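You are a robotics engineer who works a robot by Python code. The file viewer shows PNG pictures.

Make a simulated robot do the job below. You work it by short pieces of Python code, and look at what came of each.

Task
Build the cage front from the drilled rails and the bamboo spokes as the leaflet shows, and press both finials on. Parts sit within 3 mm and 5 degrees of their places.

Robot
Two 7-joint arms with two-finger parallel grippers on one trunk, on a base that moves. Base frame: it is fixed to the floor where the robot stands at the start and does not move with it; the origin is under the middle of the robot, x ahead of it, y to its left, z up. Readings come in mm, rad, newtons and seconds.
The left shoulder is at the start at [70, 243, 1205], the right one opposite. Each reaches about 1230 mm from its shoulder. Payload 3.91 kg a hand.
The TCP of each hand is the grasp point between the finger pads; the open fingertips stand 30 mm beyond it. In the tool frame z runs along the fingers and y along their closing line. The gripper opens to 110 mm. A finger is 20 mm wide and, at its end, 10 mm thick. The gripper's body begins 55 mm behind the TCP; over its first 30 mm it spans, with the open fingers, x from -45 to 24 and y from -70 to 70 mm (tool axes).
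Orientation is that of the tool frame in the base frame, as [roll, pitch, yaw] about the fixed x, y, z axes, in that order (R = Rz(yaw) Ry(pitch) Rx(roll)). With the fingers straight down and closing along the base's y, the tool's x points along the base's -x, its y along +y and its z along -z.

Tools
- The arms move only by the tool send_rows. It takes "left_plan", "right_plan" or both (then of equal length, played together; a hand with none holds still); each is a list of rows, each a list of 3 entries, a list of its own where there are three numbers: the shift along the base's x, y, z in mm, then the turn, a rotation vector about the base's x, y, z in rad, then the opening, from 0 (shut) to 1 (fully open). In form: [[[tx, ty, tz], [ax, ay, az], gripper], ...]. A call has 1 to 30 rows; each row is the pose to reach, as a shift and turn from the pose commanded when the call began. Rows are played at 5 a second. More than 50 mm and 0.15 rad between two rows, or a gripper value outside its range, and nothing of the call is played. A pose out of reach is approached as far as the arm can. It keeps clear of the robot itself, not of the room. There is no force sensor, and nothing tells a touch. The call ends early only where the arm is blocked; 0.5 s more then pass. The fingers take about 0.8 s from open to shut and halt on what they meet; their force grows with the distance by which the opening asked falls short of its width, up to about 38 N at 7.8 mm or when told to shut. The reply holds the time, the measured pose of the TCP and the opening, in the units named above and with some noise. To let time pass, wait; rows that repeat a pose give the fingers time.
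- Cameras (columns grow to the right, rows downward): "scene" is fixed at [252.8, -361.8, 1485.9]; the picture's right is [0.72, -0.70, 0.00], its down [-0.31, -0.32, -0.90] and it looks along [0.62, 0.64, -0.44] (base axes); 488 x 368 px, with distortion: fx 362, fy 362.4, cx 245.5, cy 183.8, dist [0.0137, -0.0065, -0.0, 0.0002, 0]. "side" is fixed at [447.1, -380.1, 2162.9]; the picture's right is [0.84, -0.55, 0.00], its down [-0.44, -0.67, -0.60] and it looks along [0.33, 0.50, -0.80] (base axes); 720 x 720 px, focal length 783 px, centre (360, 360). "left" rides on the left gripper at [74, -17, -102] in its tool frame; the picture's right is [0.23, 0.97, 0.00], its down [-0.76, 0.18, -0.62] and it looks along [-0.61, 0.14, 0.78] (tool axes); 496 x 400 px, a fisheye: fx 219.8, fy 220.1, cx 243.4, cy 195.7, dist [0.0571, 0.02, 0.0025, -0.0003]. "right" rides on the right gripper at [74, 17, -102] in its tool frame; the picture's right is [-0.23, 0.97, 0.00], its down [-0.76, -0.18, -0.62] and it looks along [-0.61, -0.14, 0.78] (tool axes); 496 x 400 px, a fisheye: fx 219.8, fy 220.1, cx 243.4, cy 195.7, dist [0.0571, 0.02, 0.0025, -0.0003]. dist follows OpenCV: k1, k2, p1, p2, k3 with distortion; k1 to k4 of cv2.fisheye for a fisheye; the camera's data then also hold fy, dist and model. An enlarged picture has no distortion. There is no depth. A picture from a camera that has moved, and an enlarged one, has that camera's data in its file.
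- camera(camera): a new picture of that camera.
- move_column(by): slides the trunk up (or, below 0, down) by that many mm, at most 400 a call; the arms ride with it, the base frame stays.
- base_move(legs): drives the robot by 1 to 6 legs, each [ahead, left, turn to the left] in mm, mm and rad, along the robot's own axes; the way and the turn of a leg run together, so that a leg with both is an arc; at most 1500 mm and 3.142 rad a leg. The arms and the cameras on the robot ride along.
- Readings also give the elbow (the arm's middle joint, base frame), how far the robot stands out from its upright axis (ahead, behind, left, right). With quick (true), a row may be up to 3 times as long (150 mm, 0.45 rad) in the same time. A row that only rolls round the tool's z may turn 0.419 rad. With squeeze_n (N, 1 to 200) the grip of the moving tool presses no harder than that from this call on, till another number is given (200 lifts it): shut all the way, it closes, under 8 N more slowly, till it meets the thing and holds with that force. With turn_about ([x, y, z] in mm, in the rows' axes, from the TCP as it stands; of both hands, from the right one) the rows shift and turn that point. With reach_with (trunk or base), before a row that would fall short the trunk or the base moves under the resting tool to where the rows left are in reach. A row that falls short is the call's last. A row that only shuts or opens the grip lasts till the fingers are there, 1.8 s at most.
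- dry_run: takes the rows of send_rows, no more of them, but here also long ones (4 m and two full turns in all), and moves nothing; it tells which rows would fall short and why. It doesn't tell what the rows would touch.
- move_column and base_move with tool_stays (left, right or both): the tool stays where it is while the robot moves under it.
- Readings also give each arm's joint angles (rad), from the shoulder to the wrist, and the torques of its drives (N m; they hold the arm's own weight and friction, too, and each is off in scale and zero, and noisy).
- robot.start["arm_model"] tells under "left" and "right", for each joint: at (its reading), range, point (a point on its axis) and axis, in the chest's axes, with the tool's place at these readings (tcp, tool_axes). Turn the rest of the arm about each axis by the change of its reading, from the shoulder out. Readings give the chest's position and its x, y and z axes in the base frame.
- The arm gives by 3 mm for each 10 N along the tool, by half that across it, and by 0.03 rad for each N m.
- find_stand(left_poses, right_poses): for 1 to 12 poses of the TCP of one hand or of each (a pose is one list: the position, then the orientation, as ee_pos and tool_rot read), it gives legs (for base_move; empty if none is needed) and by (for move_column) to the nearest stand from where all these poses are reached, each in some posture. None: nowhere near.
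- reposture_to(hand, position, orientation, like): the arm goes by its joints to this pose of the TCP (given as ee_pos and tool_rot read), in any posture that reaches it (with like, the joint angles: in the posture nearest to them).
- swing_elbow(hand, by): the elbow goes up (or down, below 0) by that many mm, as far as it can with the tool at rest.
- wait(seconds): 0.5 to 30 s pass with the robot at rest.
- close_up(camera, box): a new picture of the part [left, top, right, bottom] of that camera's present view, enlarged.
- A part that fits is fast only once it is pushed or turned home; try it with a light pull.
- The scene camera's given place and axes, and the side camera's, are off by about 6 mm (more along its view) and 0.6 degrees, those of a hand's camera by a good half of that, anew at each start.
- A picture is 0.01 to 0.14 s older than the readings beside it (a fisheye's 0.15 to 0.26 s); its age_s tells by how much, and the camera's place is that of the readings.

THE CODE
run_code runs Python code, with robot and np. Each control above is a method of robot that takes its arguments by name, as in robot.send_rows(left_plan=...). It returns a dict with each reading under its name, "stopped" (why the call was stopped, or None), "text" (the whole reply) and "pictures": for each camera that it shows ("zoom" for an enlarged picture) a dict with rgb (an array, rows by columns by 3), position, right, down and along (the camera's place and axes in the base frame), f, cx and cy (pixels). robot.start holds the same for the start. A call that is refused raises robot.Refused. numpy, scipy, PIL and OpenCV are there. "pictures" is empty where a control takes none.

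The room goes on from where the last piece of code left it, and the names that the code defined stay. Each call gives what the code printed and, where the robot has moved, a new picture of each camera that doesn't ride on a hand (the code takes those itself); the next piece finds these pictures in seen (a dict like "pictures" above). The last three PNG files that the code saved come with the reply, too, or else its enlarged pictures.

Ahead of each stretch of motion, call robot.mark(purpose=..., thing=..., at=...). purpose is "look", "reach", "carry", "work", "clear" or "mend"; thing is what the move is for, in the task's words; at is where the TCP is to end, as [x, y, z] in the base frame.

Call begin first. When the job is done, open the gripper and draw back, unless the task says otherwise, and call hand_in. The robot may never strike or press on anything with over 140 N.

Request:
begin()

```text
The code runs in /workdir/runs/start0.
time_s: 0.0
left_ee_pos: [594.4, 589.7, 1184.1]
left_tool_rot: [-3.141, 0.001, 3.14]
left_width: 109.9
left_joint angles: [-0.026, 1.883, 0.148, 1.962, 1.899, -1.553, 0.415]
left_joint torques: [20.28, 40.85, 17.7, -7.99, -0.32, -0.08, -0.18]
left_elbow: [108.8, 754.4, 1375.8]
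right_ee_pos: [901.3, -129.5, 1268.2]
right_tool_rot: [-3.138, -0.001, 3.141]
right_width: 110.1
right_joint angles: [1.688, 0.478, -1.248, 1.323, -1.564, 1.955, -2.279]
right_joint torques: [53.27, 0.32, 13.59, -0.24, -0.37, 0.23, -0.14]
right_elbow: [560.9, -457.0, 1274.9]
trunk travel left (down, up): [-650.0, 290.0]
robot x, y, heading: [-1.1, 0.8, 0.002]
stands out: [968.0, 270.0, 852.0, 553.0]
chest position: [10.1, 3.4, 1204.8]
chest axes: [[1.0, 0.0, -0.0087], [0.0, 1.0, -0.003], [0.0087, 0.003, 1.0]]
at 0 s; pictures: scene, side
```

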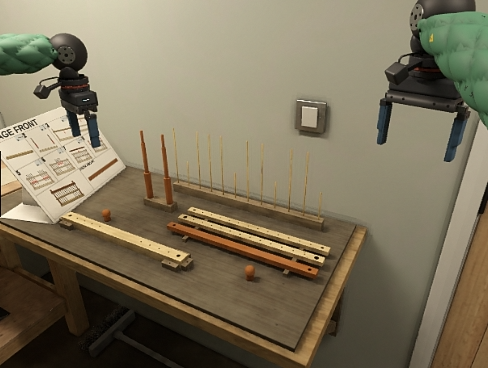

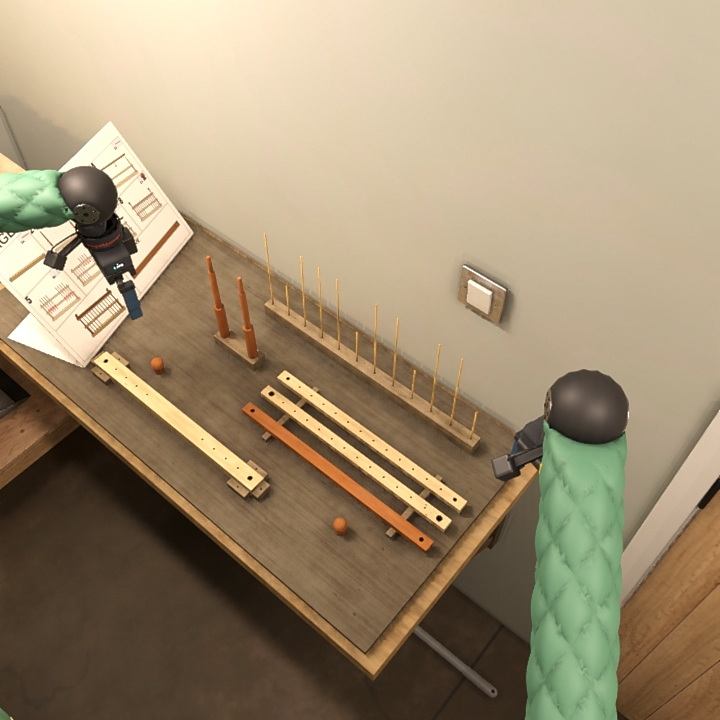

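```python
import numpy as np, cv2
from PIL import Image
print(robot.start.keys())
for k,v in robot.start['pictures'].items():
    print(k,{kk:(vv if kk!='rgb' else vv.shape) for kk,vv in v.items()})
print(robot.start['arm_model'])
r=robot.close_up(camera='scene',box=[0,100,130,230]); Image.fromarray(r['pictures']['zoom']['rgb']).save('a.png')
print({kk:(vv if kk!='rgb' else vv.shape) for kk,vv in r['pictures']['zoom'].items()})
r=robot.close_up(camera='side',box=[0,110,240,380]); Image.fromarray(r['pictures']['zoom']['rgb']).save('b.png')
r=robot.camera(camera='left'); Image.fromarray(r['pictures']['left']['rgb']).save('c.png')
print({kk:(vv if kk!='rgb' else vv.shape) for kk,vv in r['pictures']['left'].items()})
```

```text
dict_keys(['stopped', 'text', 'time_s', 'left_ee_pos', 'left_tool_rot', 'left_width', 'left_joint angles', 'left_joint torques', 'left_elbow', 'right_ee_pos', 'right_tool_rot', 'right_width', 'right_joint angles', 'right_joint torques', 'right_elbow', 'trunk travel left (down, up)', 'robot x, y, heading', 'stands out', 'chest position', 'chest axes', 'pictures', 'arm_model'])
scene {'position': array([ 252.8, -361.8, 1485.9]), 'right': array([ 0.7183, -0.6957,  0.    ]), 'down': array([-0.3075, -0.3175, -0.897 ]), 'along': array([ 0.6241,  0.6443, -0.442 ]), 'f': 362.0, 'cx': 245.5, 'cy': 183.8, 'fy': 362.4, 'dist': array([ 0.0137, -0.0065, -0.    ,  0.0002,  0.    ]), 'model': 'radial', 'age_s': 0.075, 'rgb': (368, 488, 3)}
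right {'position': array([ 828.7, -111.4, 1371.1]), 'right': array([ 2.270e-01,  9.738e-01, -8.000e-04]), 'down': array([ 0.7625, -0.1772,  0.6224]), 'along': array([ 0.6059, -0.142 , -0.7827]), 'f': 219.8, 'cx': 243.4, 'cy': 195.7, 'fy': 220.1, 'dist': array([ 0.0571,  0.02  ,  0.0025, -0.0003]), 'model': 'fisheye', 'age_s': 0.217, 'rgb': (400, 496, 3)}
left {'position': array([ 519.8,  572.4, 1285.7]), 'right': array([-0.2274,  0.9738, -0.0013]), 'down': array([0.7629, 0.1789, 0.6214]), 'along': array([ 0.6053,  0.1403, -0.7836]), 'f': 219.8, 'cx': 243.4, 'cy': 195.7, 'fy': 220.1, 'dist': array([ 0.0571,  0.02  ,  0.0025, -0.0003]), 'model': 'fisheye', 'age_s': 0.249, 'rgb': (400, 496, 3)}
side {'position': array([ 447.1, -380.1, 2162.9]), 'right': array([ 0.8355, -0.5495,  0.    ]), 'down': array([-0.4397, -0.6687, -0.5996]), 'along': array([ 0.3295,  0.501 , -0.8003]), 'f': 783.3, 'cx': 360.0, 'cy': 360.0, 'age_s': 0.082, 'rgb': (720, 720, 3)}
{'left': {'at': [-0.02635, 1.88338, 0.14818, 1.96105, 1.89962, -1.55282, 0.41486], 'range': [[-1.15192, 2.96706], [-0.40143, 2.56563], [-2.56563, 2.56563], [0.03491, 2.51327], [-2.86234, 2.86234], [-2.00713, 2.00713], [-3.00197, 3.00197]], 'point': [[59.5, 152.2, 1.7], [59.5, 238.8, 2.0], [60.3, 393.1, 52.3], [99.2, 751.2, 174.4], [259.5, 718.7, 186.1], [570.0, 581.6, 184.6], [571.0, 581.8, 129.6]], 'axis': [[0.0, -1.0, -0.003], [0.9998, 0.0001, -0.0177], [-0.0054, -0.9506, -0.3103], [0.1311, 0.307, -0.9426], [-0.9148, 0.404, 0.0044], [-0.404, -0.9147, -0.0115], [-0.017, -0.005, 0.9998]], 'slides': [False, False, False, False, False, False, False], 'tcp': [573.3, 582.5, -5.4], 'tool_axes': [[-0.9999, 0.0011, -0.017], [0.001, 1.0, 0.005], [0.017, 0.005, -0.9998]]}, 'right': {'at': [1.68843, 0.47839, -1.24739, 1.32279, -1.56451,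 1.95547, -2.27992], 'range': [[-1.15192, 2.96706], [-0.40143, 2.56563], [-2.56563, 2.56563], [0.03491, 2.51327], [-2.86234, 2.86234], [-2.00713, 2.00713], [-3.00197, 3.00197]], 'point': [[59.5, -159.5, 0.8], [59.5, -246.1, 0.5], [202.4, -320.9, 18.4], [550.3, -464.1, 74.1], [673.8, -376.2, 136.7], [876.5, -138.0, 268.6], [877.5, -137.7, 213.6]], 'axis': [[0.0, -1.0, -0.003], [0.126, 0.003, -0.992], [0.8807, -0.4607, 0.1104], [-0.2646, -0.2849, 0.9213], [0.5972, 0.7017, 0.3885], [-0.7589, 0.6511, -0.0097], [0.0167, 0.0046, -0.9998]], 'slides': [False, False, False, False, False, False, False], 'tcp': [879.7, -137.1, 78.7], 'tool_axes': [[-0.9999, 0.0, -0.0167], [-0.0001, 1.0, 0.0046], [0.0167, 0.0046, -0.9998]]}}
{'position': array([ 252.8, -361.8, 1485.9]), 'right': array([ 0.7183, -0.6957,  0.    ]), 'down': array([-0.3075, -0.3175, -0.897 ]), 'along': array([ 0.6241,  0.6443, -0.442 ]), 'f': 1040.4, 'cx': 702.2, 'cy': 240.0, 'age_s': 0.075, 'rgb': (372, 488, 3)}
{'position': array([ 519.8,  572.4, 1285.7]), 'right': array([-0.2274,  0.9738, -0.0013]), 'down': array([0.7629, 0.1789, 0.6214]), 'along': array([ 0.6053,  0.1403, -0.7836]), 'f': 219.8, 'cx': 243.4, 'cy': 195.7, 'fy': 220.1, 'dist': array([ 0.0571,  0.02  ,  0.0025, -0.0003]), 'model': 'fisheye', 'age_s': 0.249, 'rgb': (400, 496, 3)}
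at 0 s; pictures: a.png, b.png, c.png
```

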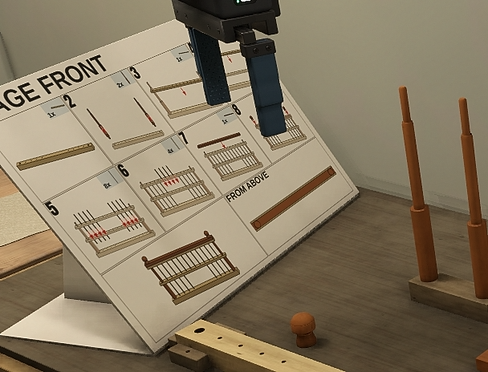

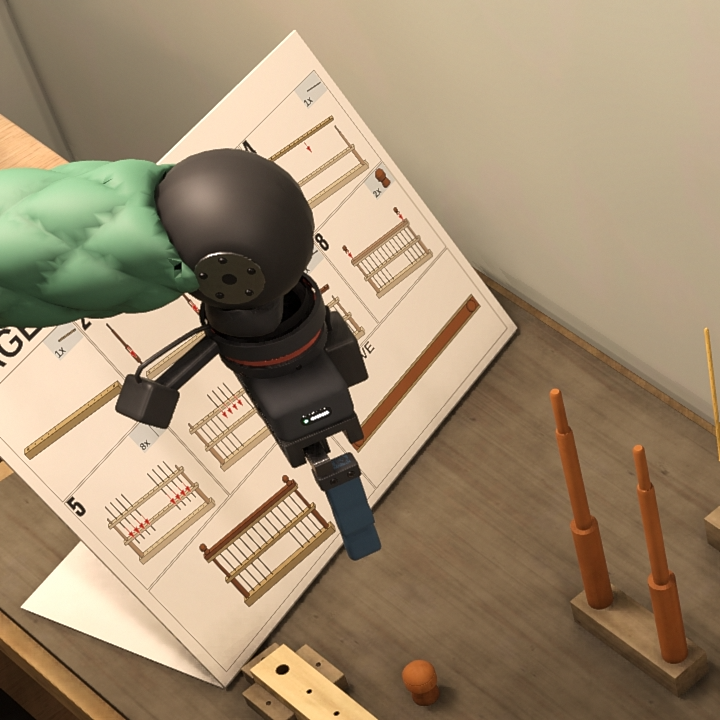

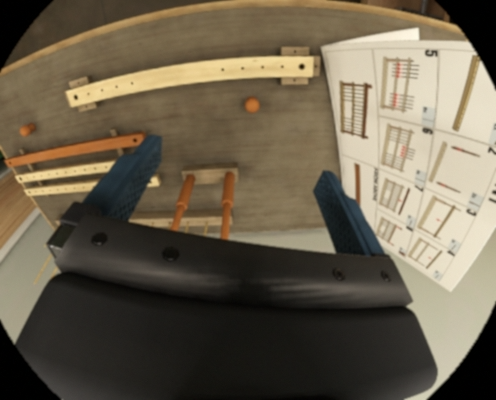

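```python
def cu(cam,box,name=None):
    r=robot.close_up(camera=cam,box=list(box)); p=r['pictures']['zoom']
    if name: Image.fromarray(p['rgb']).save(name)
    return p
p=cu('left',[380,20,490,130]); print(p['rgb'].shape,p['f'])
Image.fromarray(p['rgb']).rotate(90,expand=True).resize((1000,1000),Image.LANCZOS).save('a.png')
p=cu('left',[375,110,485,220]); 
Image.fromarray(p['rgb']).rotate(90,expand=True).resize((1000,1000),Image.LANCZOS).save('b.png')
p=cu('left',[360,190,470,300]); 
Image.fromarray(p['rgb']).rotate(90,expand=True).resize((1000,1000),Image.LANCZOS).save('c.png')
```

```text
(496, 496, 3) 275.3
at 0 s; pictures: a.png, b.png, c.png
```

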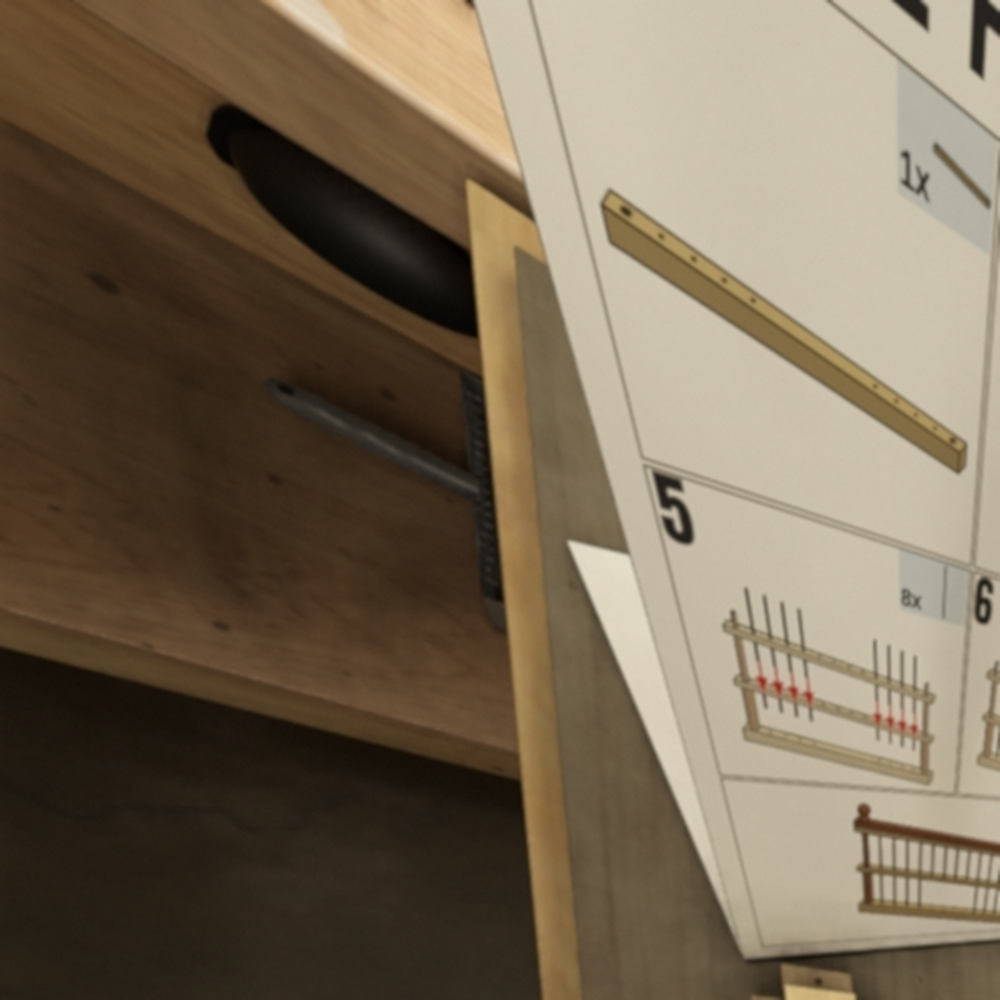

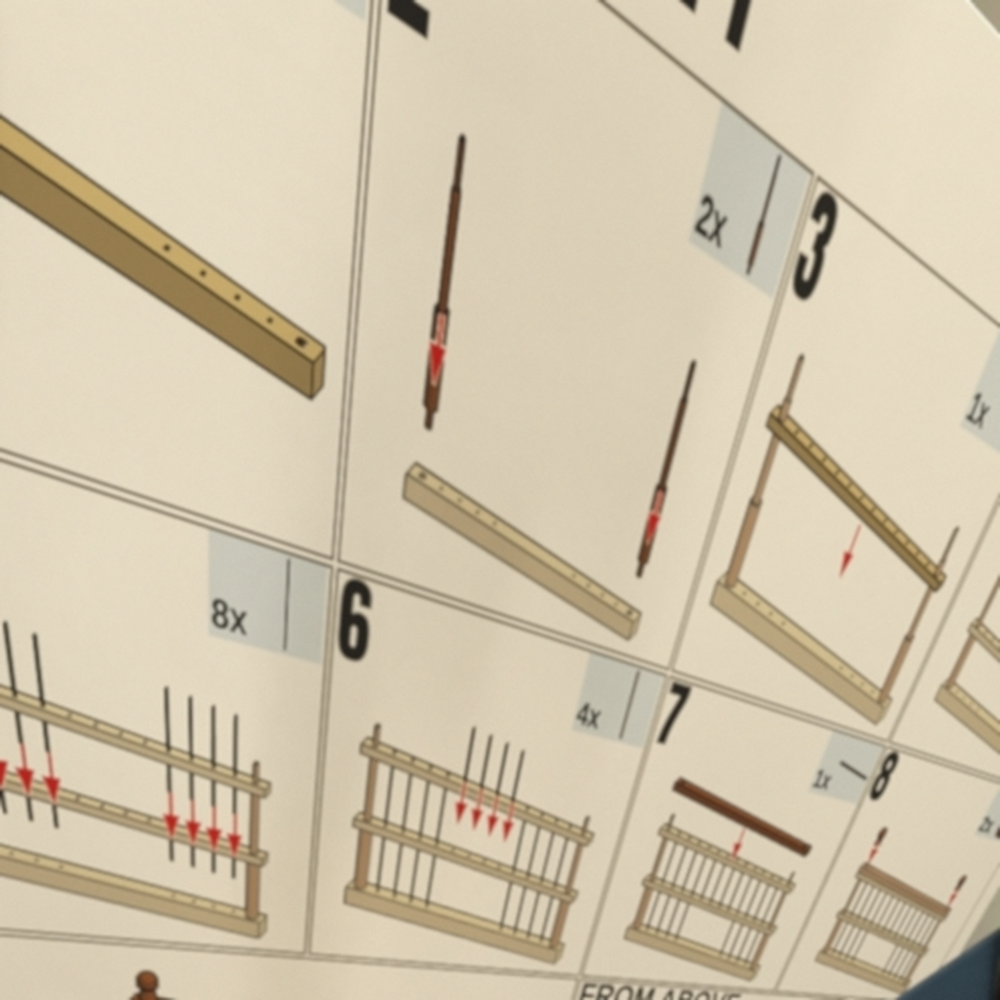

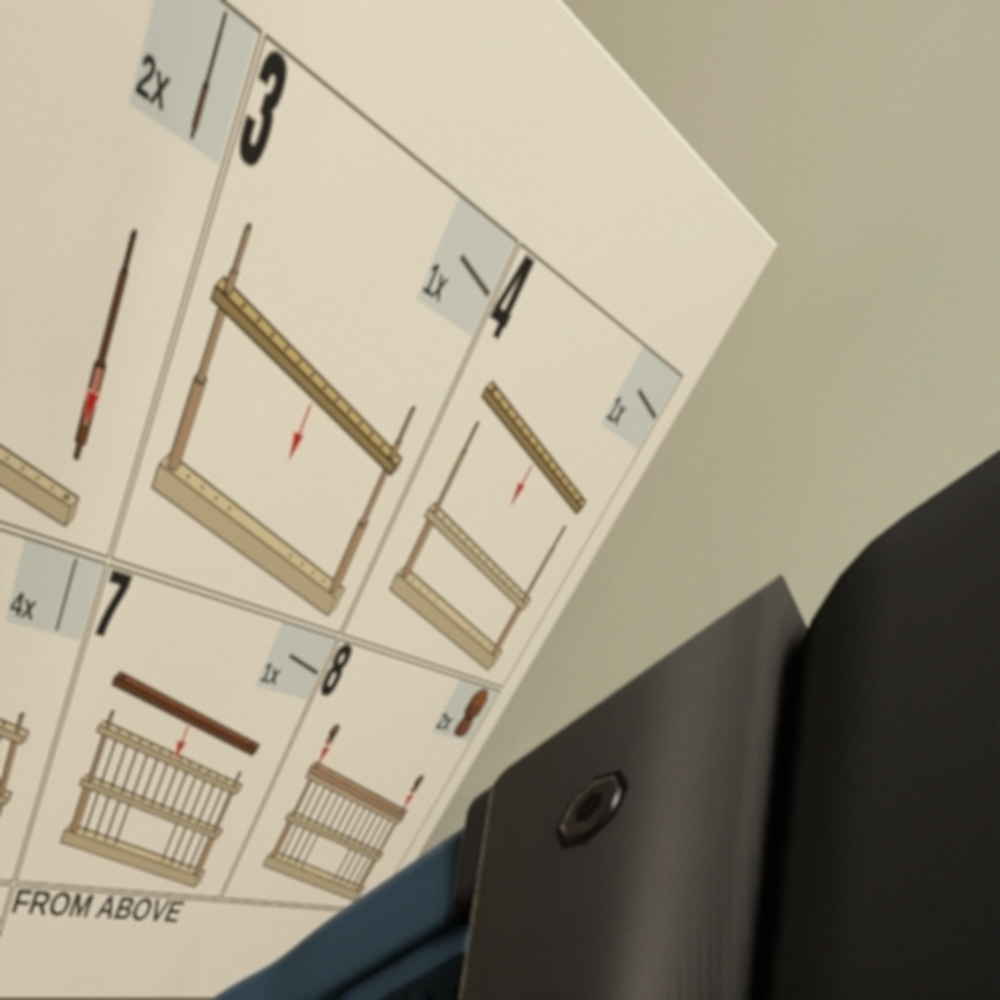

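```python
p=cu('left',[330,70,400,150]); 
Image.fromarray(p['rgb']).rotate(90,expand=True).resize((1000,1000),Image.LANCZOS).save('a.png')
p=cu('side',[80,330,280,530],'b.png')
p=cu('side',[230,350,480,600],'c.png')
```

```text
at 0 s; pictures: a.png, b.png, c.png
```

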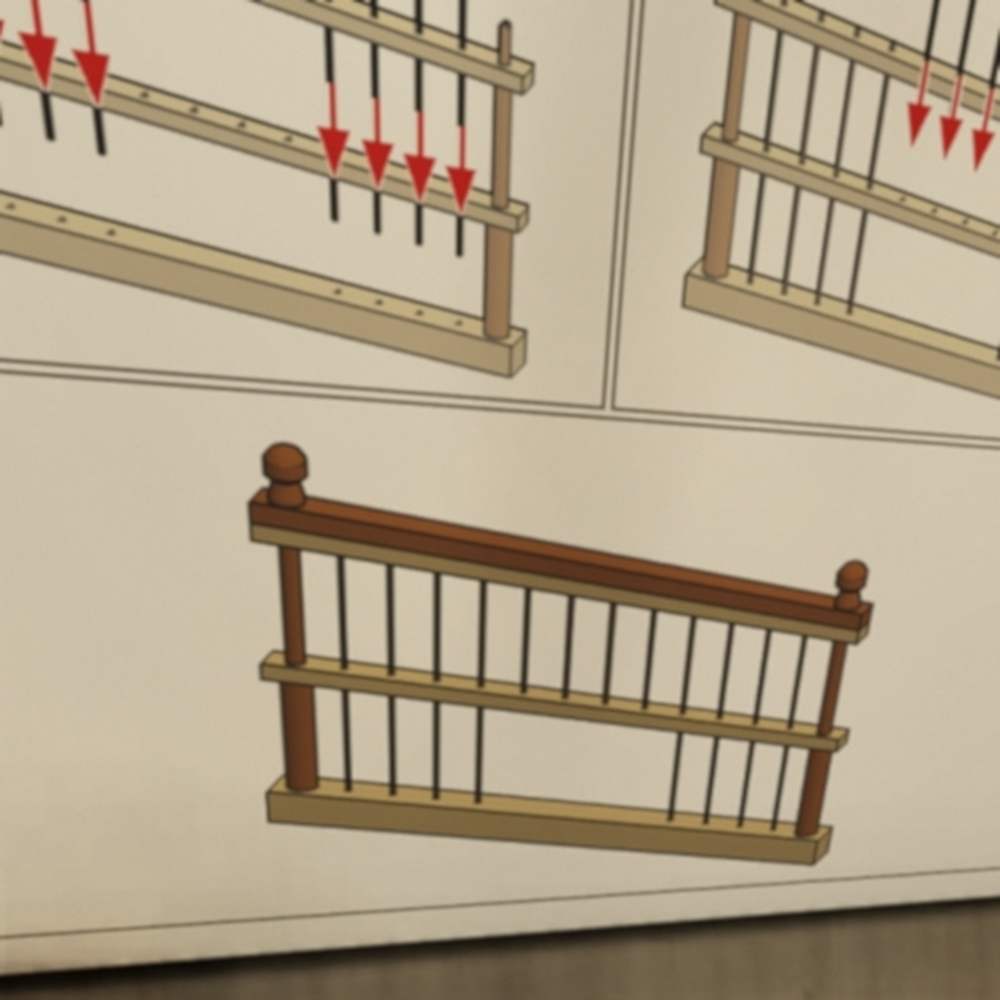

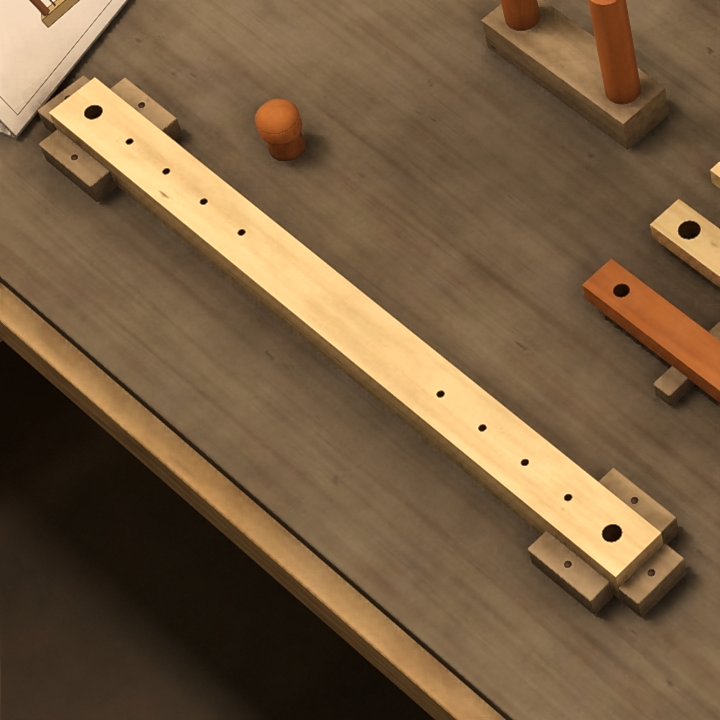

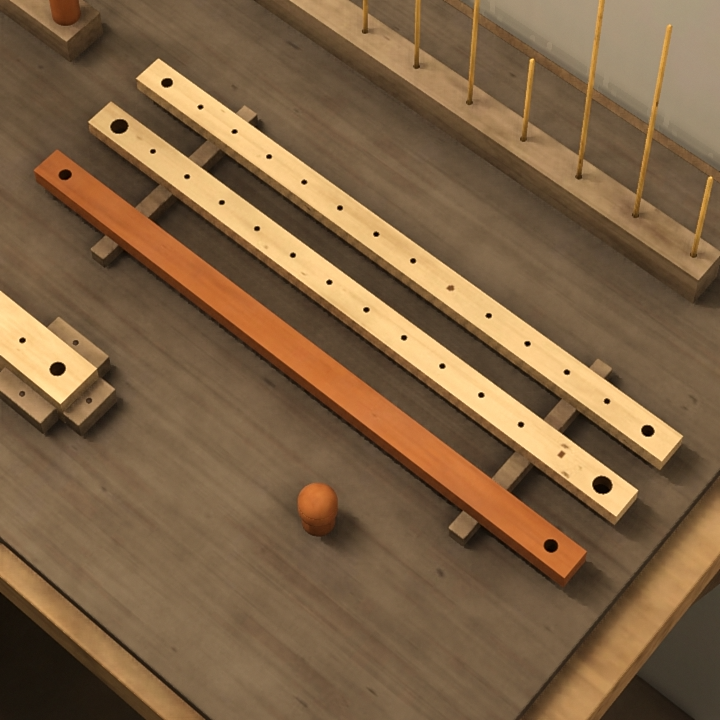

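```python
p=cu('side',[245,220,495,470],'a.png')
p=cu('side',[175,245,305,375],'b.png')
p=cu('scene',[130,115,340,285]);Image.fromarray(p['rgb']).resize((976,int(p['rgb'].shape[0]*2)),Image.LANCZOS).save('c.png')
```

```text
at 0 s; pictures: a.png, b.png, c.png
```

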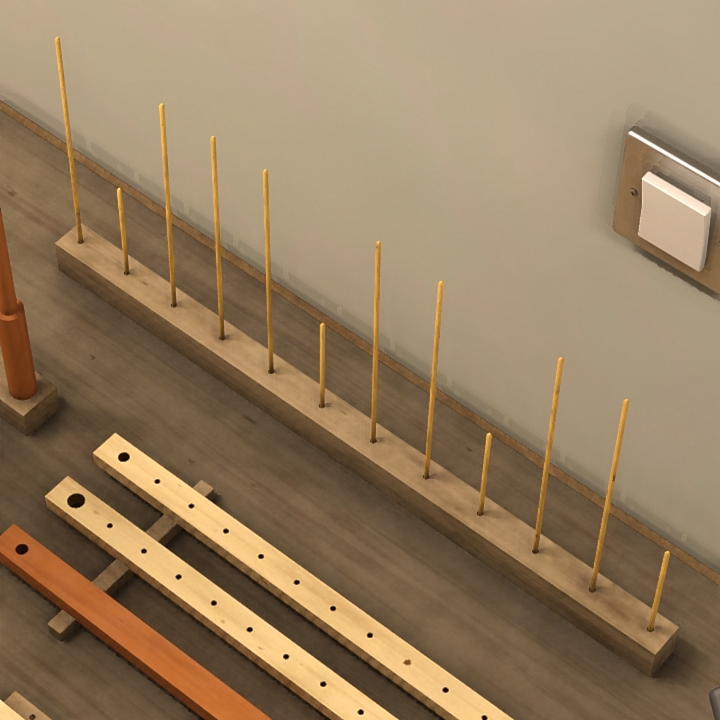

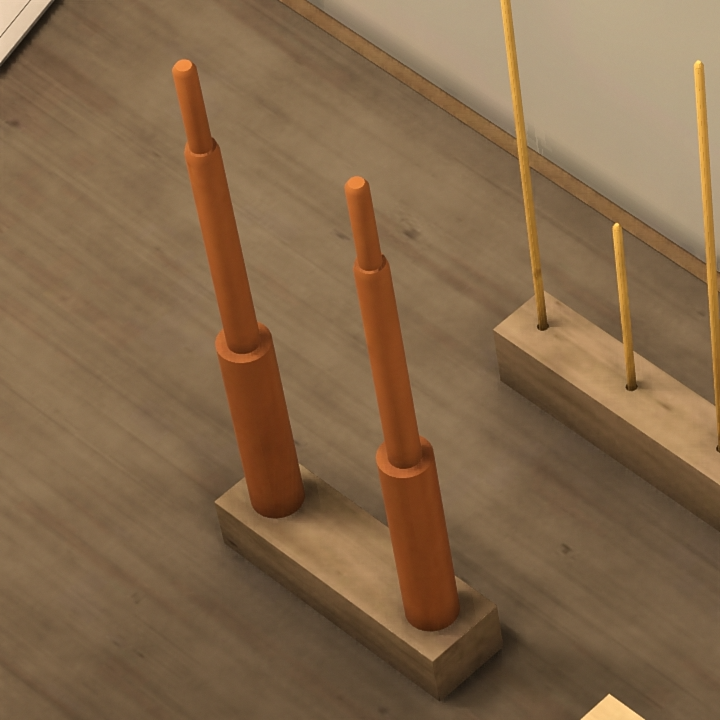

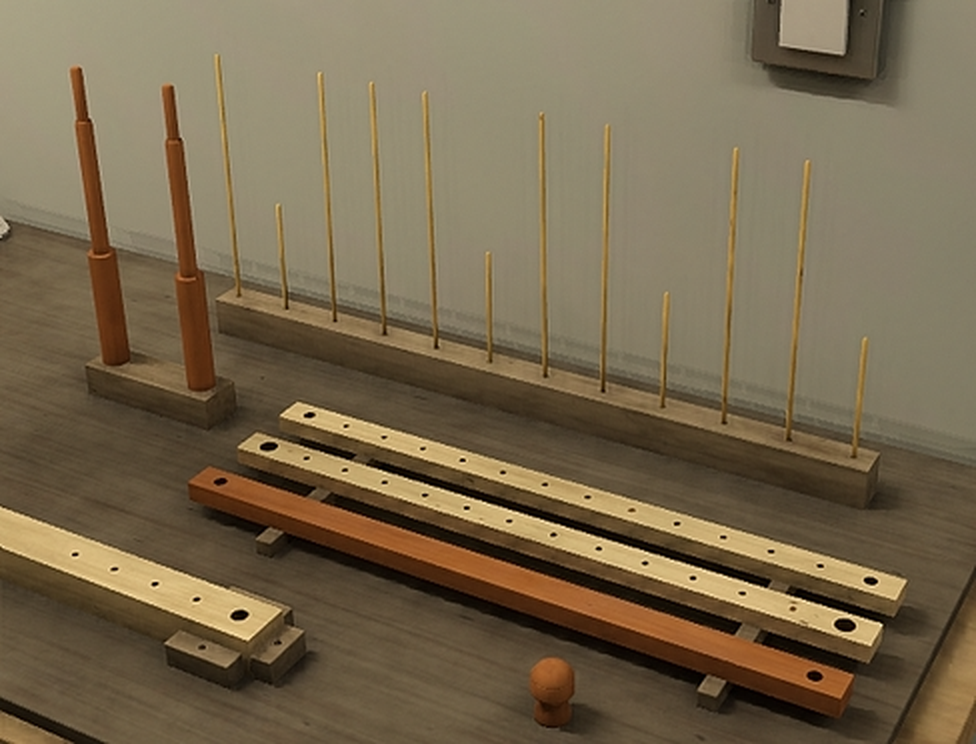

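```python
p=cu('side',[366,430,406,470],'a.png')
p=cu('side',[410,485,460,535],'b.png')
p=cu('scene',[255,210,335,275]);Image.fromarray(p['rgb']).resize((976,int(p['rgb'].shape[0]*2)),Image.LANCZOS).save('c.png')
```

```text
at 0 s; pictures: a.png, b.png, c.png
```

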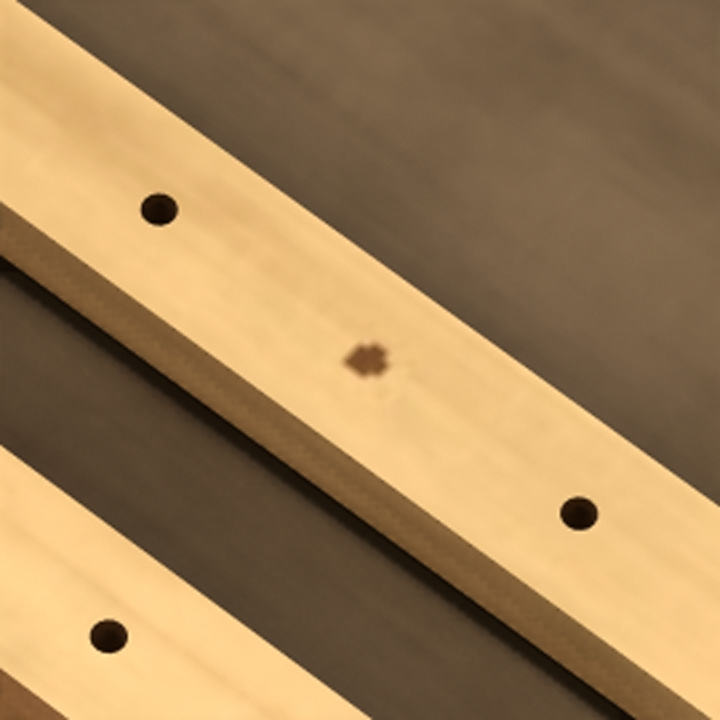

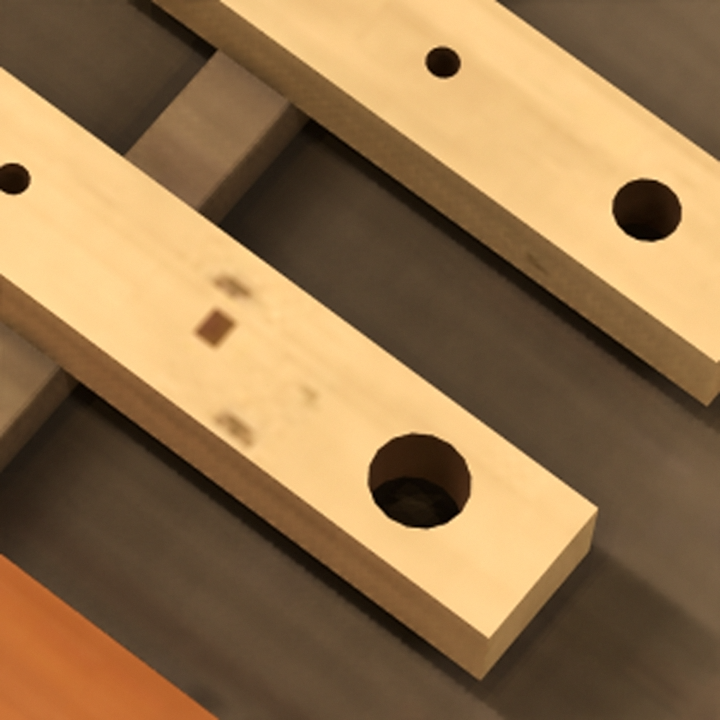

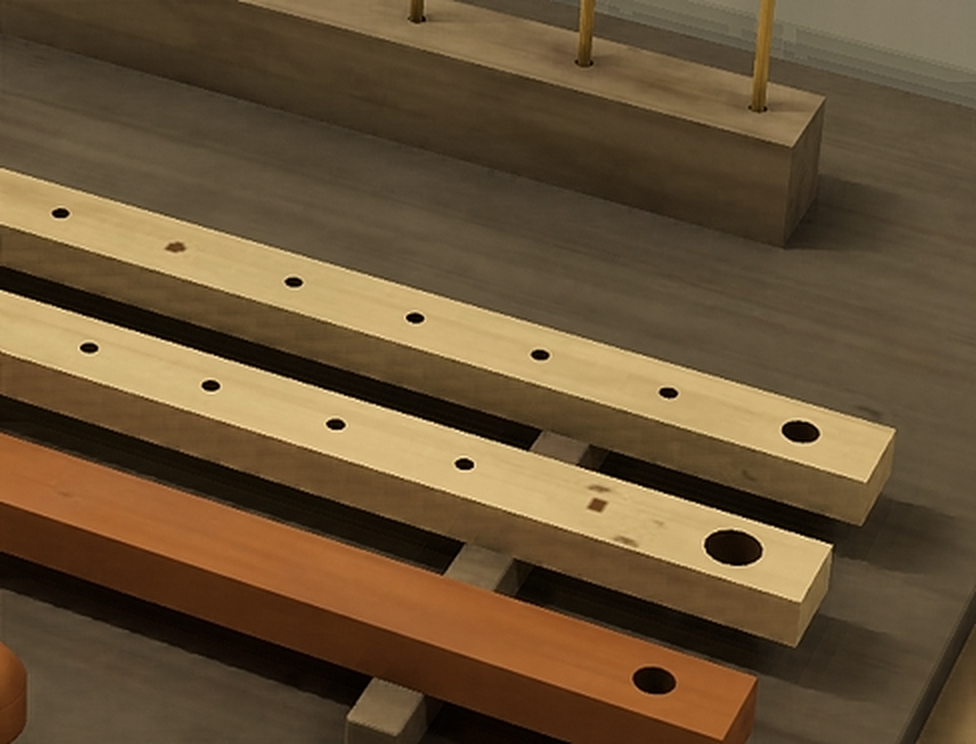

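```python
from scipy.spatial.transform import Rotation as Rot
from scipy import ndimage as ndi, optimize as opt
import pickle,time
def ray(p,u,v):
    d=np.array(p['along'])+np.array(p['right'])*(u-p['cx'])/p['f']+np.array(p['down'])*(v-p['cy'])/p.get('fy',p['f'])
    return np.array(p['position'],float),d/np.linalg.norm(d)
def tri(rays):
    A=np.zeros((3,3));b=np.zeros(3)
    for o,d in rays:
        M=np.eye(3)-np.outer(d,d);A+=M;b+=M@o
    X=np.linalg.solve(A,b)
    return X,[float(np.linalg.norm(np.cross(X-o,d))) for o,d in rays]
def proj(p,X):
    X=np.asarray(X,float);d=X-p['position']
    x=d@p['right'];y=d@p['down'];z=d@p['along']
    m=p.get('model')
    if m=='fisheye':
        r=np.hypot(x,y);th=np.arctan2(r,z);k=p['dist']
        td=th*(1+k[0]*th**2+k[1]*th**4+k[2]*th**6+k[3]*th**8)
        return np.stack([p['cx']+p['f']*td*x/r,p['cy']+p['fy']*td*y/r],-1)
    x=x/z;y=y/z
    if m=='radial':
        k=p['dist'];r2=x*x+y*y;s=1+k[0]*r2+k[1]*r2*r2
        x=x*s;y=y*s
    return np.stack([p['cx']+p['f']*x,p['cy']+p.get('fy',p['f'])*y],-1)
def onz(p,u,v,z):
    o,d=ray(p,u,v);return o+d*(z-o[2])/d[2]
S=robot.start['pictures']
ps=S['side'];pc=S['scene']
for n,a,b in [('baseL',(105.8,361.2),(71,215.5)),('baseR',(250,478),(181.5,247.5)),('postLtop',(208,257),(141,130)),('postRtop',(239.5,278),(162,134)),('fin2',(340,525),(249,270)),('capR',(421.5,539.5),(308.5,268))]:
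    X,e=tri([ray(ps,*a),ray(pc,*b)]);print(n,X.round(1),np.round(e,1))
r=robot.camera(camera='right'); Image.fromarray(r['pictures']['right']['rgb']).resize((992,800),Image.LANCZOS).save('a.png')
print(r['text'])
p=cu('scene',[50,185,200,280]);Image.fromarray(p['rgb']).resize((976,int(p['rgb'].shape[0]*2)),Image.LANCZOS).save('b.png')
p=cu('left',[50,20,340,240]);Image.fromarray(p['rgb']).resize((992,int(p['rgb'].shape[0]*2)),Image.LANCZOS).save('c.png')
```

```text
baseL [532.6 680.4 913.7] [5.1 5.1]
baseR [644.8 267.3 955.5] [0.2 0.2]
postLtop [ 758.5  600.9 1150.1] [6.2 6.2]
postRtop [ 782.   524.  1150.6] [5.7 5.7]
fin2 [735.8 123.2 919.1] [1.2 1.2]
capR [834.1  22.2 928.4] [1.3 1.3]
taken
at 0 s; pictures: a.png, b.png, c.png
```

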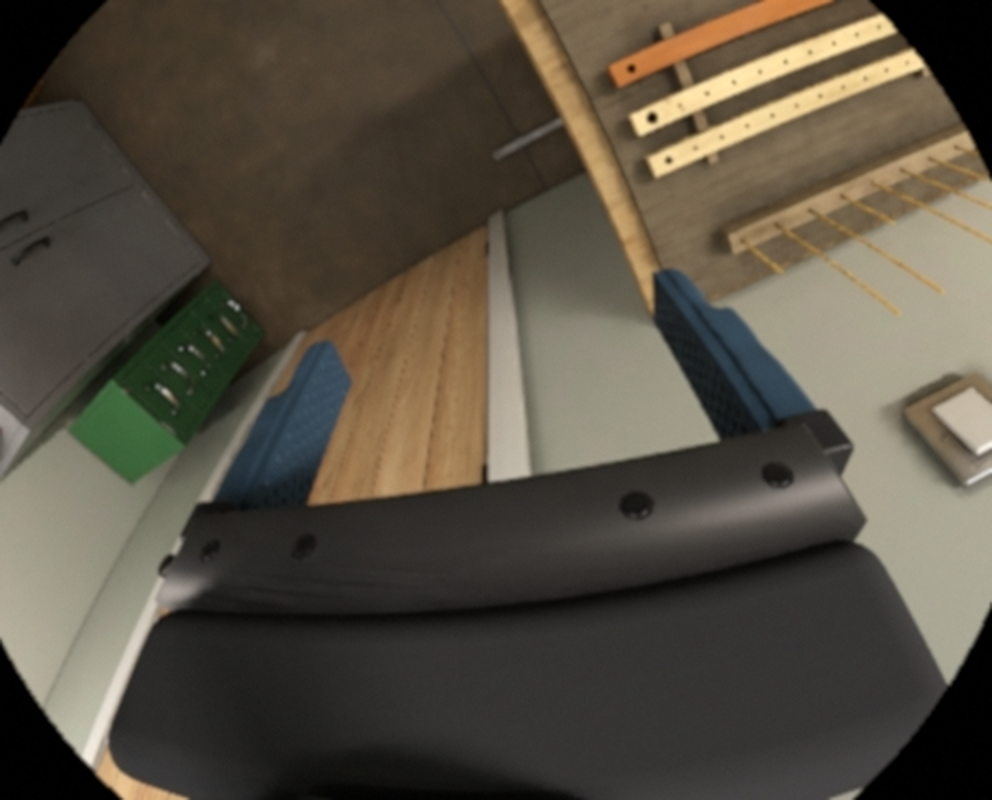

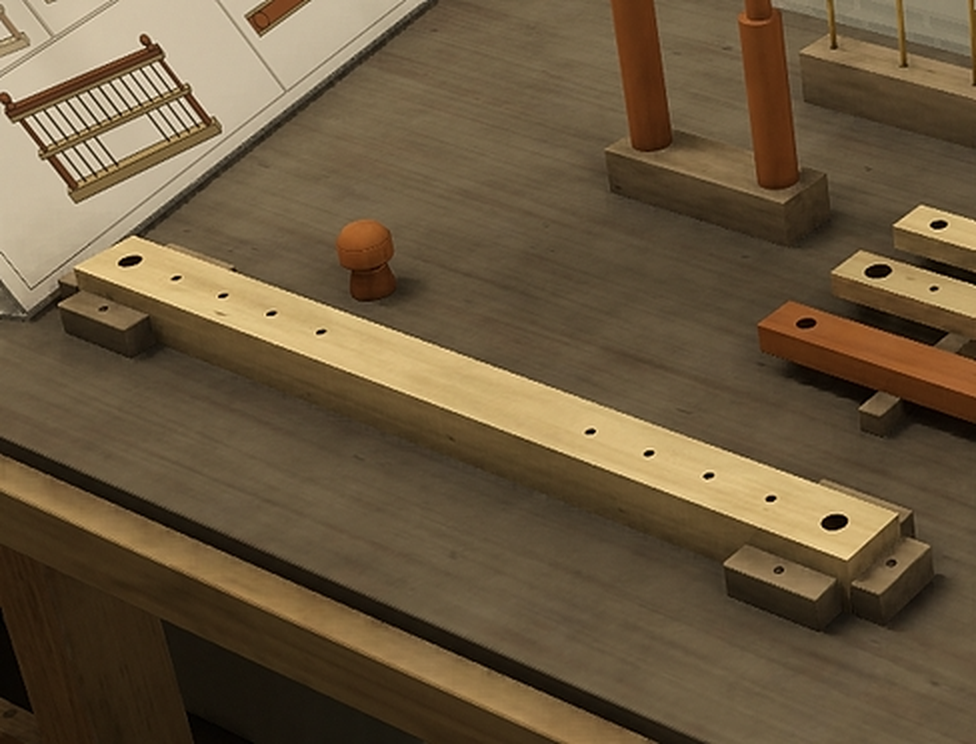

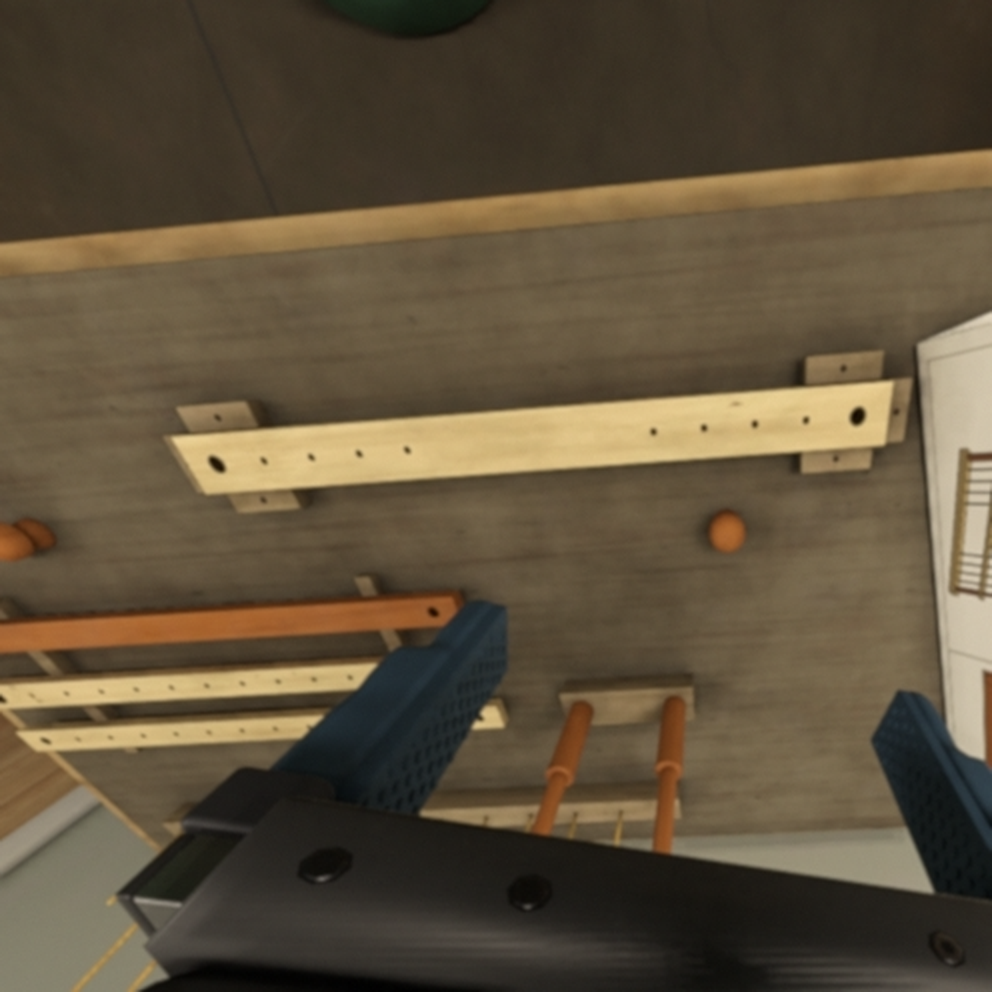

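```python
SZ={'scene':(488,368),'side':(720,720),'left':(496,400),'right':(496,400)}
def full(cam): return robot.camera(camera=cam)['pictures'][cam]
def zoom_at(cam,X,half=None,pf=None,name=None):
    pf=pf or full(cam)
    u,v=proj(pf,X);W,H=SZ[cam]
    half=half or W/12
    hv=half*H/W if cam=='scene' else half
    u=np.clip(u,half,W-half);v=np.clip(v,hv,H-hv)
    return cu(cam,[float(u-half),float(v-hv),float(u+half),float(v+hv)],name)
def blobs(p,thr=0.5,amin=6,amax=6000,win=41):
    g=p['rgb'].astype(float)[...,0]
    bg=ndi.grey_closing(ndi.gaussian_filter(g,1),size=(win,win))
    rel=g/np.maximum(bg,1)
    lab,n=ndi.label(rel<thr);out=[]
    for i,s in enumerate(ndi.find_objects(lab)):
        m=lab[s]==i+1;a=m.sum()
        if a<amin or a>amax: continue
        yy,xx=np.nonzero(m);yy=yy+s[0].start;xx=xx+s[1].start
        C=np.cov(np.stack([xx,yy]));ev=np.linalg.eigvalsh(C)
        if ev[0]<=0: continue
        fill=a/(4*np.pi*np.sqrt(ev[0]*ev[1]))
        if fill<0.85 or ev[1]/ev[0]>16: continue
        out.append((xx.mean()+.5,yy.mean()+.5,a,4*np.sqrt(ev[1]),bg[int(yy.mean()),int(xx.mean())]))
    return out
def mark_img(p,pts,name,scale=1,lab=True):
    im=cv2.resize(p['rgb'],None,fx=scale,fy=scale,interpolation=cv2.INTER_CUBIC) if scale!=1 else p['rgb'].copy()
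    im=np.ascontiguousarray(im)
    for i,q in enumerate(pts):
        c=(int(q[0]*scale),int(q[1]*scale))
        cv2.drawMarker(im,c,(0,255,0),cv2.MARKER_CROSS,7,1)
        if lab: cv2.putText(im,str(i),(c[0]+6,c[1]-6),0,0.4,(0,255,255),1)
    if name: Image.fromarray(im).save(name)
    return im
z1=cu('side',[80,330,280,530]);z2=cu('side',[230,350,480,600]);z3=cu('side',[245,220,495,470])
for z,n in [(z1,'a.png'),(z2,'b.png')]:
    B=[b for b in blobs(z,0.6) if b[4]>150]
    mark_img(z,B,n)
    for i,b in enumerate(B): print(i,np.round(b,1),onz(z,b[0],b[1],930).round(1))
```

```text
0 [ 41.4   7.9 163.   24.5 242.6] [540.  748.5 930. ]
1 [ 53.3   3.2  15.    8.5 242.6] [546.9 748.  930. ]
2 [484.8  15.4   8.    4.8 158. ] [745.5 606.9 930. ]
3 [ 66.6  97.2  15.    7.6 235.7] [527.8 681.3 930. ]
4 [141.5 105.2  32.    7.5 198.1] [560.  653.7 930. ]
5 [ 93.3 112.1 201.   18.9 255. ] [536.1 663.7 930. ]
6 [129.6 141.6  34.    7.9 255. ] [544.8 634.1 930. ]
7 [ 74.5 157.2  31.    7.5 171. ] [515.9 640.6 930. ]
8 [110.4 166.3   9.    4.6 176.5] [529.7 624.3 930. ]
9 [166.4 171.3  34.    7.8 255. ] [553.6 604.7 930. ]
10 [203.6 201.7  37.    8.  254.9] [562.2 575.1 930. ]
11 [689.3 230.  329.   22.8 221.8] [769.5 417.  930. ]
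12 [241.6 232.4  38.    7.9 255. ] [570.9 545.7 930. ]
13 [713.3 274.3   6.    3.4 185.7] [766.2 385.6 930. ]
14 [621.3 290.5 174.   16.7 182.7] [721.1 403.1 930. ]
15 [440.7 393.9  40.    8.  255. ] [614.4 398.4 930. ]
16 [482.5 427.8  44.    8.4 254.9] [623.1 369.  930. ]
17 [525.  462.5  46.    8.4 255. ] [631.7 339.4 930. ]
18 [597.7 473.4 165.   20.9 180.7] [659.1 314.  930. ]
19 [568.1 497.4  47.    8.5 255. ] [640.4 310.1 930. ]
20 [634.5 500.5  41.    7.9 185.8] [667.  290.5 930. ]
21 [612.  533.2 288.   20.7 255. ] [649.  280.6 930. ]
22 [567.9 564.4  42.    7.9 189.1] [622.9 277.4 930. ]
23 [651.4 572.5  44.    7.7 180.5] [654.7 251.1 930. ]
0 [  6.5   4.6  96.   16.3 174.2] [754.5 548.3 930. ]
1 [394.9  28.2  38.   10.9 175.1] [966.7 384.5 930. ]
2 [408.3  38.3  15.    9.3 173.6] [969.6 372.3 930. ]
3 [416.8  64.1  47.   12.2 178.4] [962.3 351.1 930. ]
4 [167.   82.7  89.   12.2 254.4] [813.6 430.4 930. ]
5 [200.6 107.1  19.    5.7 254. ] [822.3 400.9 930. ]
6 [119.4 126.5 207.   17.8 223.2] [769.5 416.9 930. ]
7 [234.7 131.6  21.    5.8 252.5] [831.  371.5 930. ]
8 [152.9 151.3  23.    6.1 233.9] [778.1 387.7 930. ]
9 [269.1 156.7  23.    6.1 254.3] [839.6 342.1 930. ]
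10 [584.9 156.7   9.    5.6 171.2] [1012.4  228.4  930. ]
11 [ 65.2 174.9 108.   13.3 181.3] [721.1 403.  930. ]
12 [187.1 176.7  23.    6.1 241. ] [786.8 358.2 930. ]
13 [614.7 177.7   6.    3.4 157.6] [1018.8  204.7  930. ]
14 [714.7 201.1 438.   48.1 200.4] [1062.   154.7  930. ]
15 [304.1 182.2  22.    6.3 250.1] [848.1 312.7 930. ]
16 [221.8 202.4  24.    6.2 246. ] [795.5 328.8 930. ]
17 [340.  207.9  23.    5.8 239.3] [856.9 283.4 930. ]
18 [635.8 215.4  29.    7.6 164.2] [1012.8  174.1  930. ]
19 [709.5 219.7   6.    4.2 180.1] [1050.3  145.5  930. ]
20 [711.  234.3 305.   24.2 178.7] [1044.3  136.3  930. ]
21 [257.1 228.6  25.    6.4 248.7] [804.1 299.4 930. ]
22 [376.2 234.3  25.    6.1 241.3] [865.5 254.  930. ]
23 [292.9 255.3  23.    6.1 254.1] [812.7 270.  930. ]
24 [413.2 260.7  25.    6.1 242.2] [874.3 224.7 930. ]
25 [329.3 282.3  25.    6.3 254.5] [821.3 240.6 930. ]
26 [450.6 288.   19.    6.  246.2] [882.8 195.2 930. ]
27 [366.4 309.7  26.    6.6 250.6] [830.1 211.3 930. ]
28 [488.9 315.6  25.    6.4 245.8] [891.6 165.8 930. ]
29 [404.  337.5  26.    6.3 254.8] [838.8 182.  930. ]
30 [ 22.4 340.4  28.    7.1 255. ] [640.3 310.1 930. ]
31 [ 75.7 342.7  25.    6.3 182.5] [667.1 290.5 930. ]
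32 [527.7 343.7  26.    6.5 253.7] [900.2 136.4 930. ]
33 [587.9 362.7  56.   12.1 160.2] [923.4 105.3 930. ]
34 [ 57.6 369.  177.   16.2 255. ] [649.  280.6 930. ]
35 [442.3 366.2  26.    6.1 254.7] [847.3 152.5 930. ]
36 [566.9 372.3  28.    6.5 254.9] [908.7 107.  930. ]
37 [ 22.2 393.8  26.    6.2 185.6] [622.8 277.5 930. ]
38 [481.2 395.1  27.    6.1 255. ] [856.  123.1 930. ]
39 [ 89.  400.6  27.    6.2 176.7] [654.6 251.1 930. ]
40 [606.9 401.2  29.    6.4 250.9] [917.4  77.8 930. ]
41 [521.  424.5  26.    6.3 254.9] [864.7  93.7 930. ]
42 [647.8 430.9 125.   13.4 254.7] [926.   48.3 930. ]
43 [561.7 454.4  18.    6.2 254.6] [873.5  64.3 930. ]
44 [602.3 485.  287.   20.3 254.1] [881.9  35.  930. ]
45 [551.  545.8 152.   14.5 197.4] [833.8  20.6 930. ]
46 [716.  563.5  14.    7.9 201.6] [907.3 -40.9 930. ]
47 [599.5 710.    6.    5.3 183.1] [799.  -73.2 930. ]
at 0 s; pictures: a.png, b.png
```

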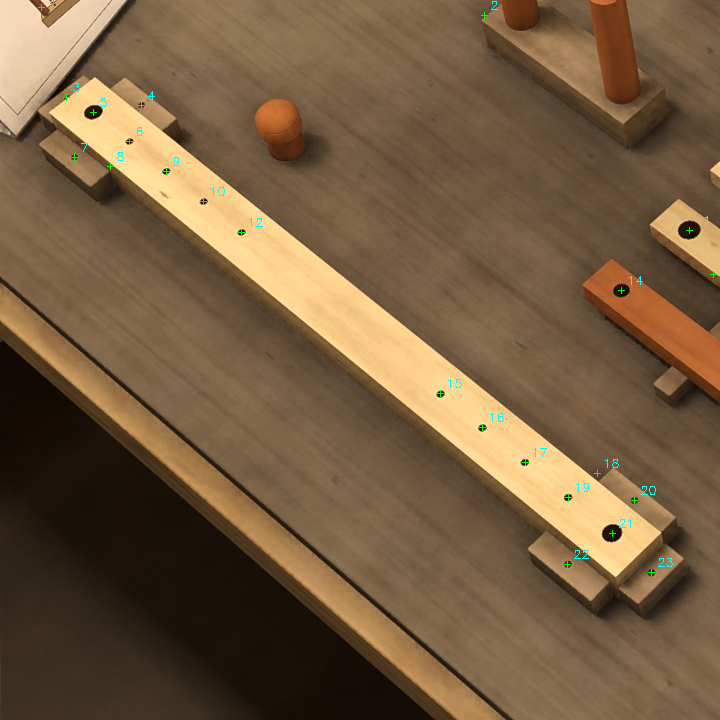

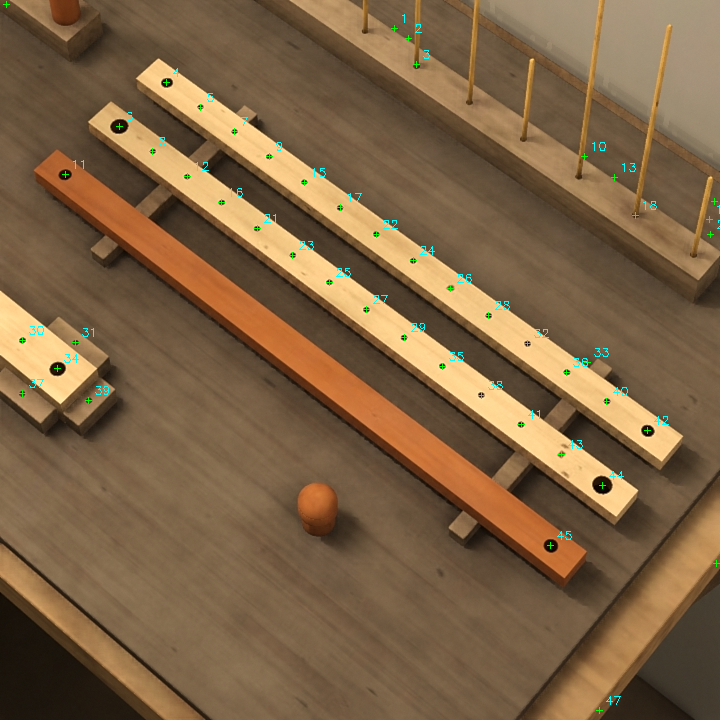

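```python
def line_pts(a,b,idx,z):
    a=np.array([*a,z],float);b=np.array([*b,z],float)
    return {i:a+(b-a)*i/13 for i in idx}
G0={}
for i,X in line_pts((536.1,663.7),(649,280.6),[0,1,2,3,4,9,10,11,12,13],930).items(): G0[('B',i)]=X
for i,X in line_pts((769.5,417),(881.9,35),range(14),930).items(): G0[('M',i)]=X
for i,X in line_pts((813.6,430.4),(926,48.3),range(14),930).items(): G0[('U',i)]=X
for i,X in line_pts((721.1,403),(833.8,20.6),[0,13],930).items(): G0[('C',i)]=X
ims=[]
for cam,box in [('scene',[55,195,205,280]),('scene',[160,195,340,290]),('left',[55,35,335,130]),('left',[0,110,170,210]),('right',[295,0,470,100])]:
    p=cu(cam,box)
    ims.append(mark_img(p,[proj(p,X) for X in G0.values()],None,2,False))
def stack(ims,name,cols=1):
    W=max(i.shape[1] for i in ims);H=max(i.shape[0] for i in ims)
    rows=(len(ims)+cols-1)//cols
    out=np.zeros((H*rows,W*cols,3),np.uint8)
    for k,i in enumerate(ims): out[(k//cols)*H:(k//cols)*H+i.shape[0],(k%cols)*W:(k%cols)*W+i.shape[1]]=i
    Image.fromarray(out).save(name)
stack(ims[:2],'a.png');stack(ims[2:4],'b.png');stack(ims[4:],'c.png')
```

```text
at 0 s; pictures: a.png, b.png, c.png
```

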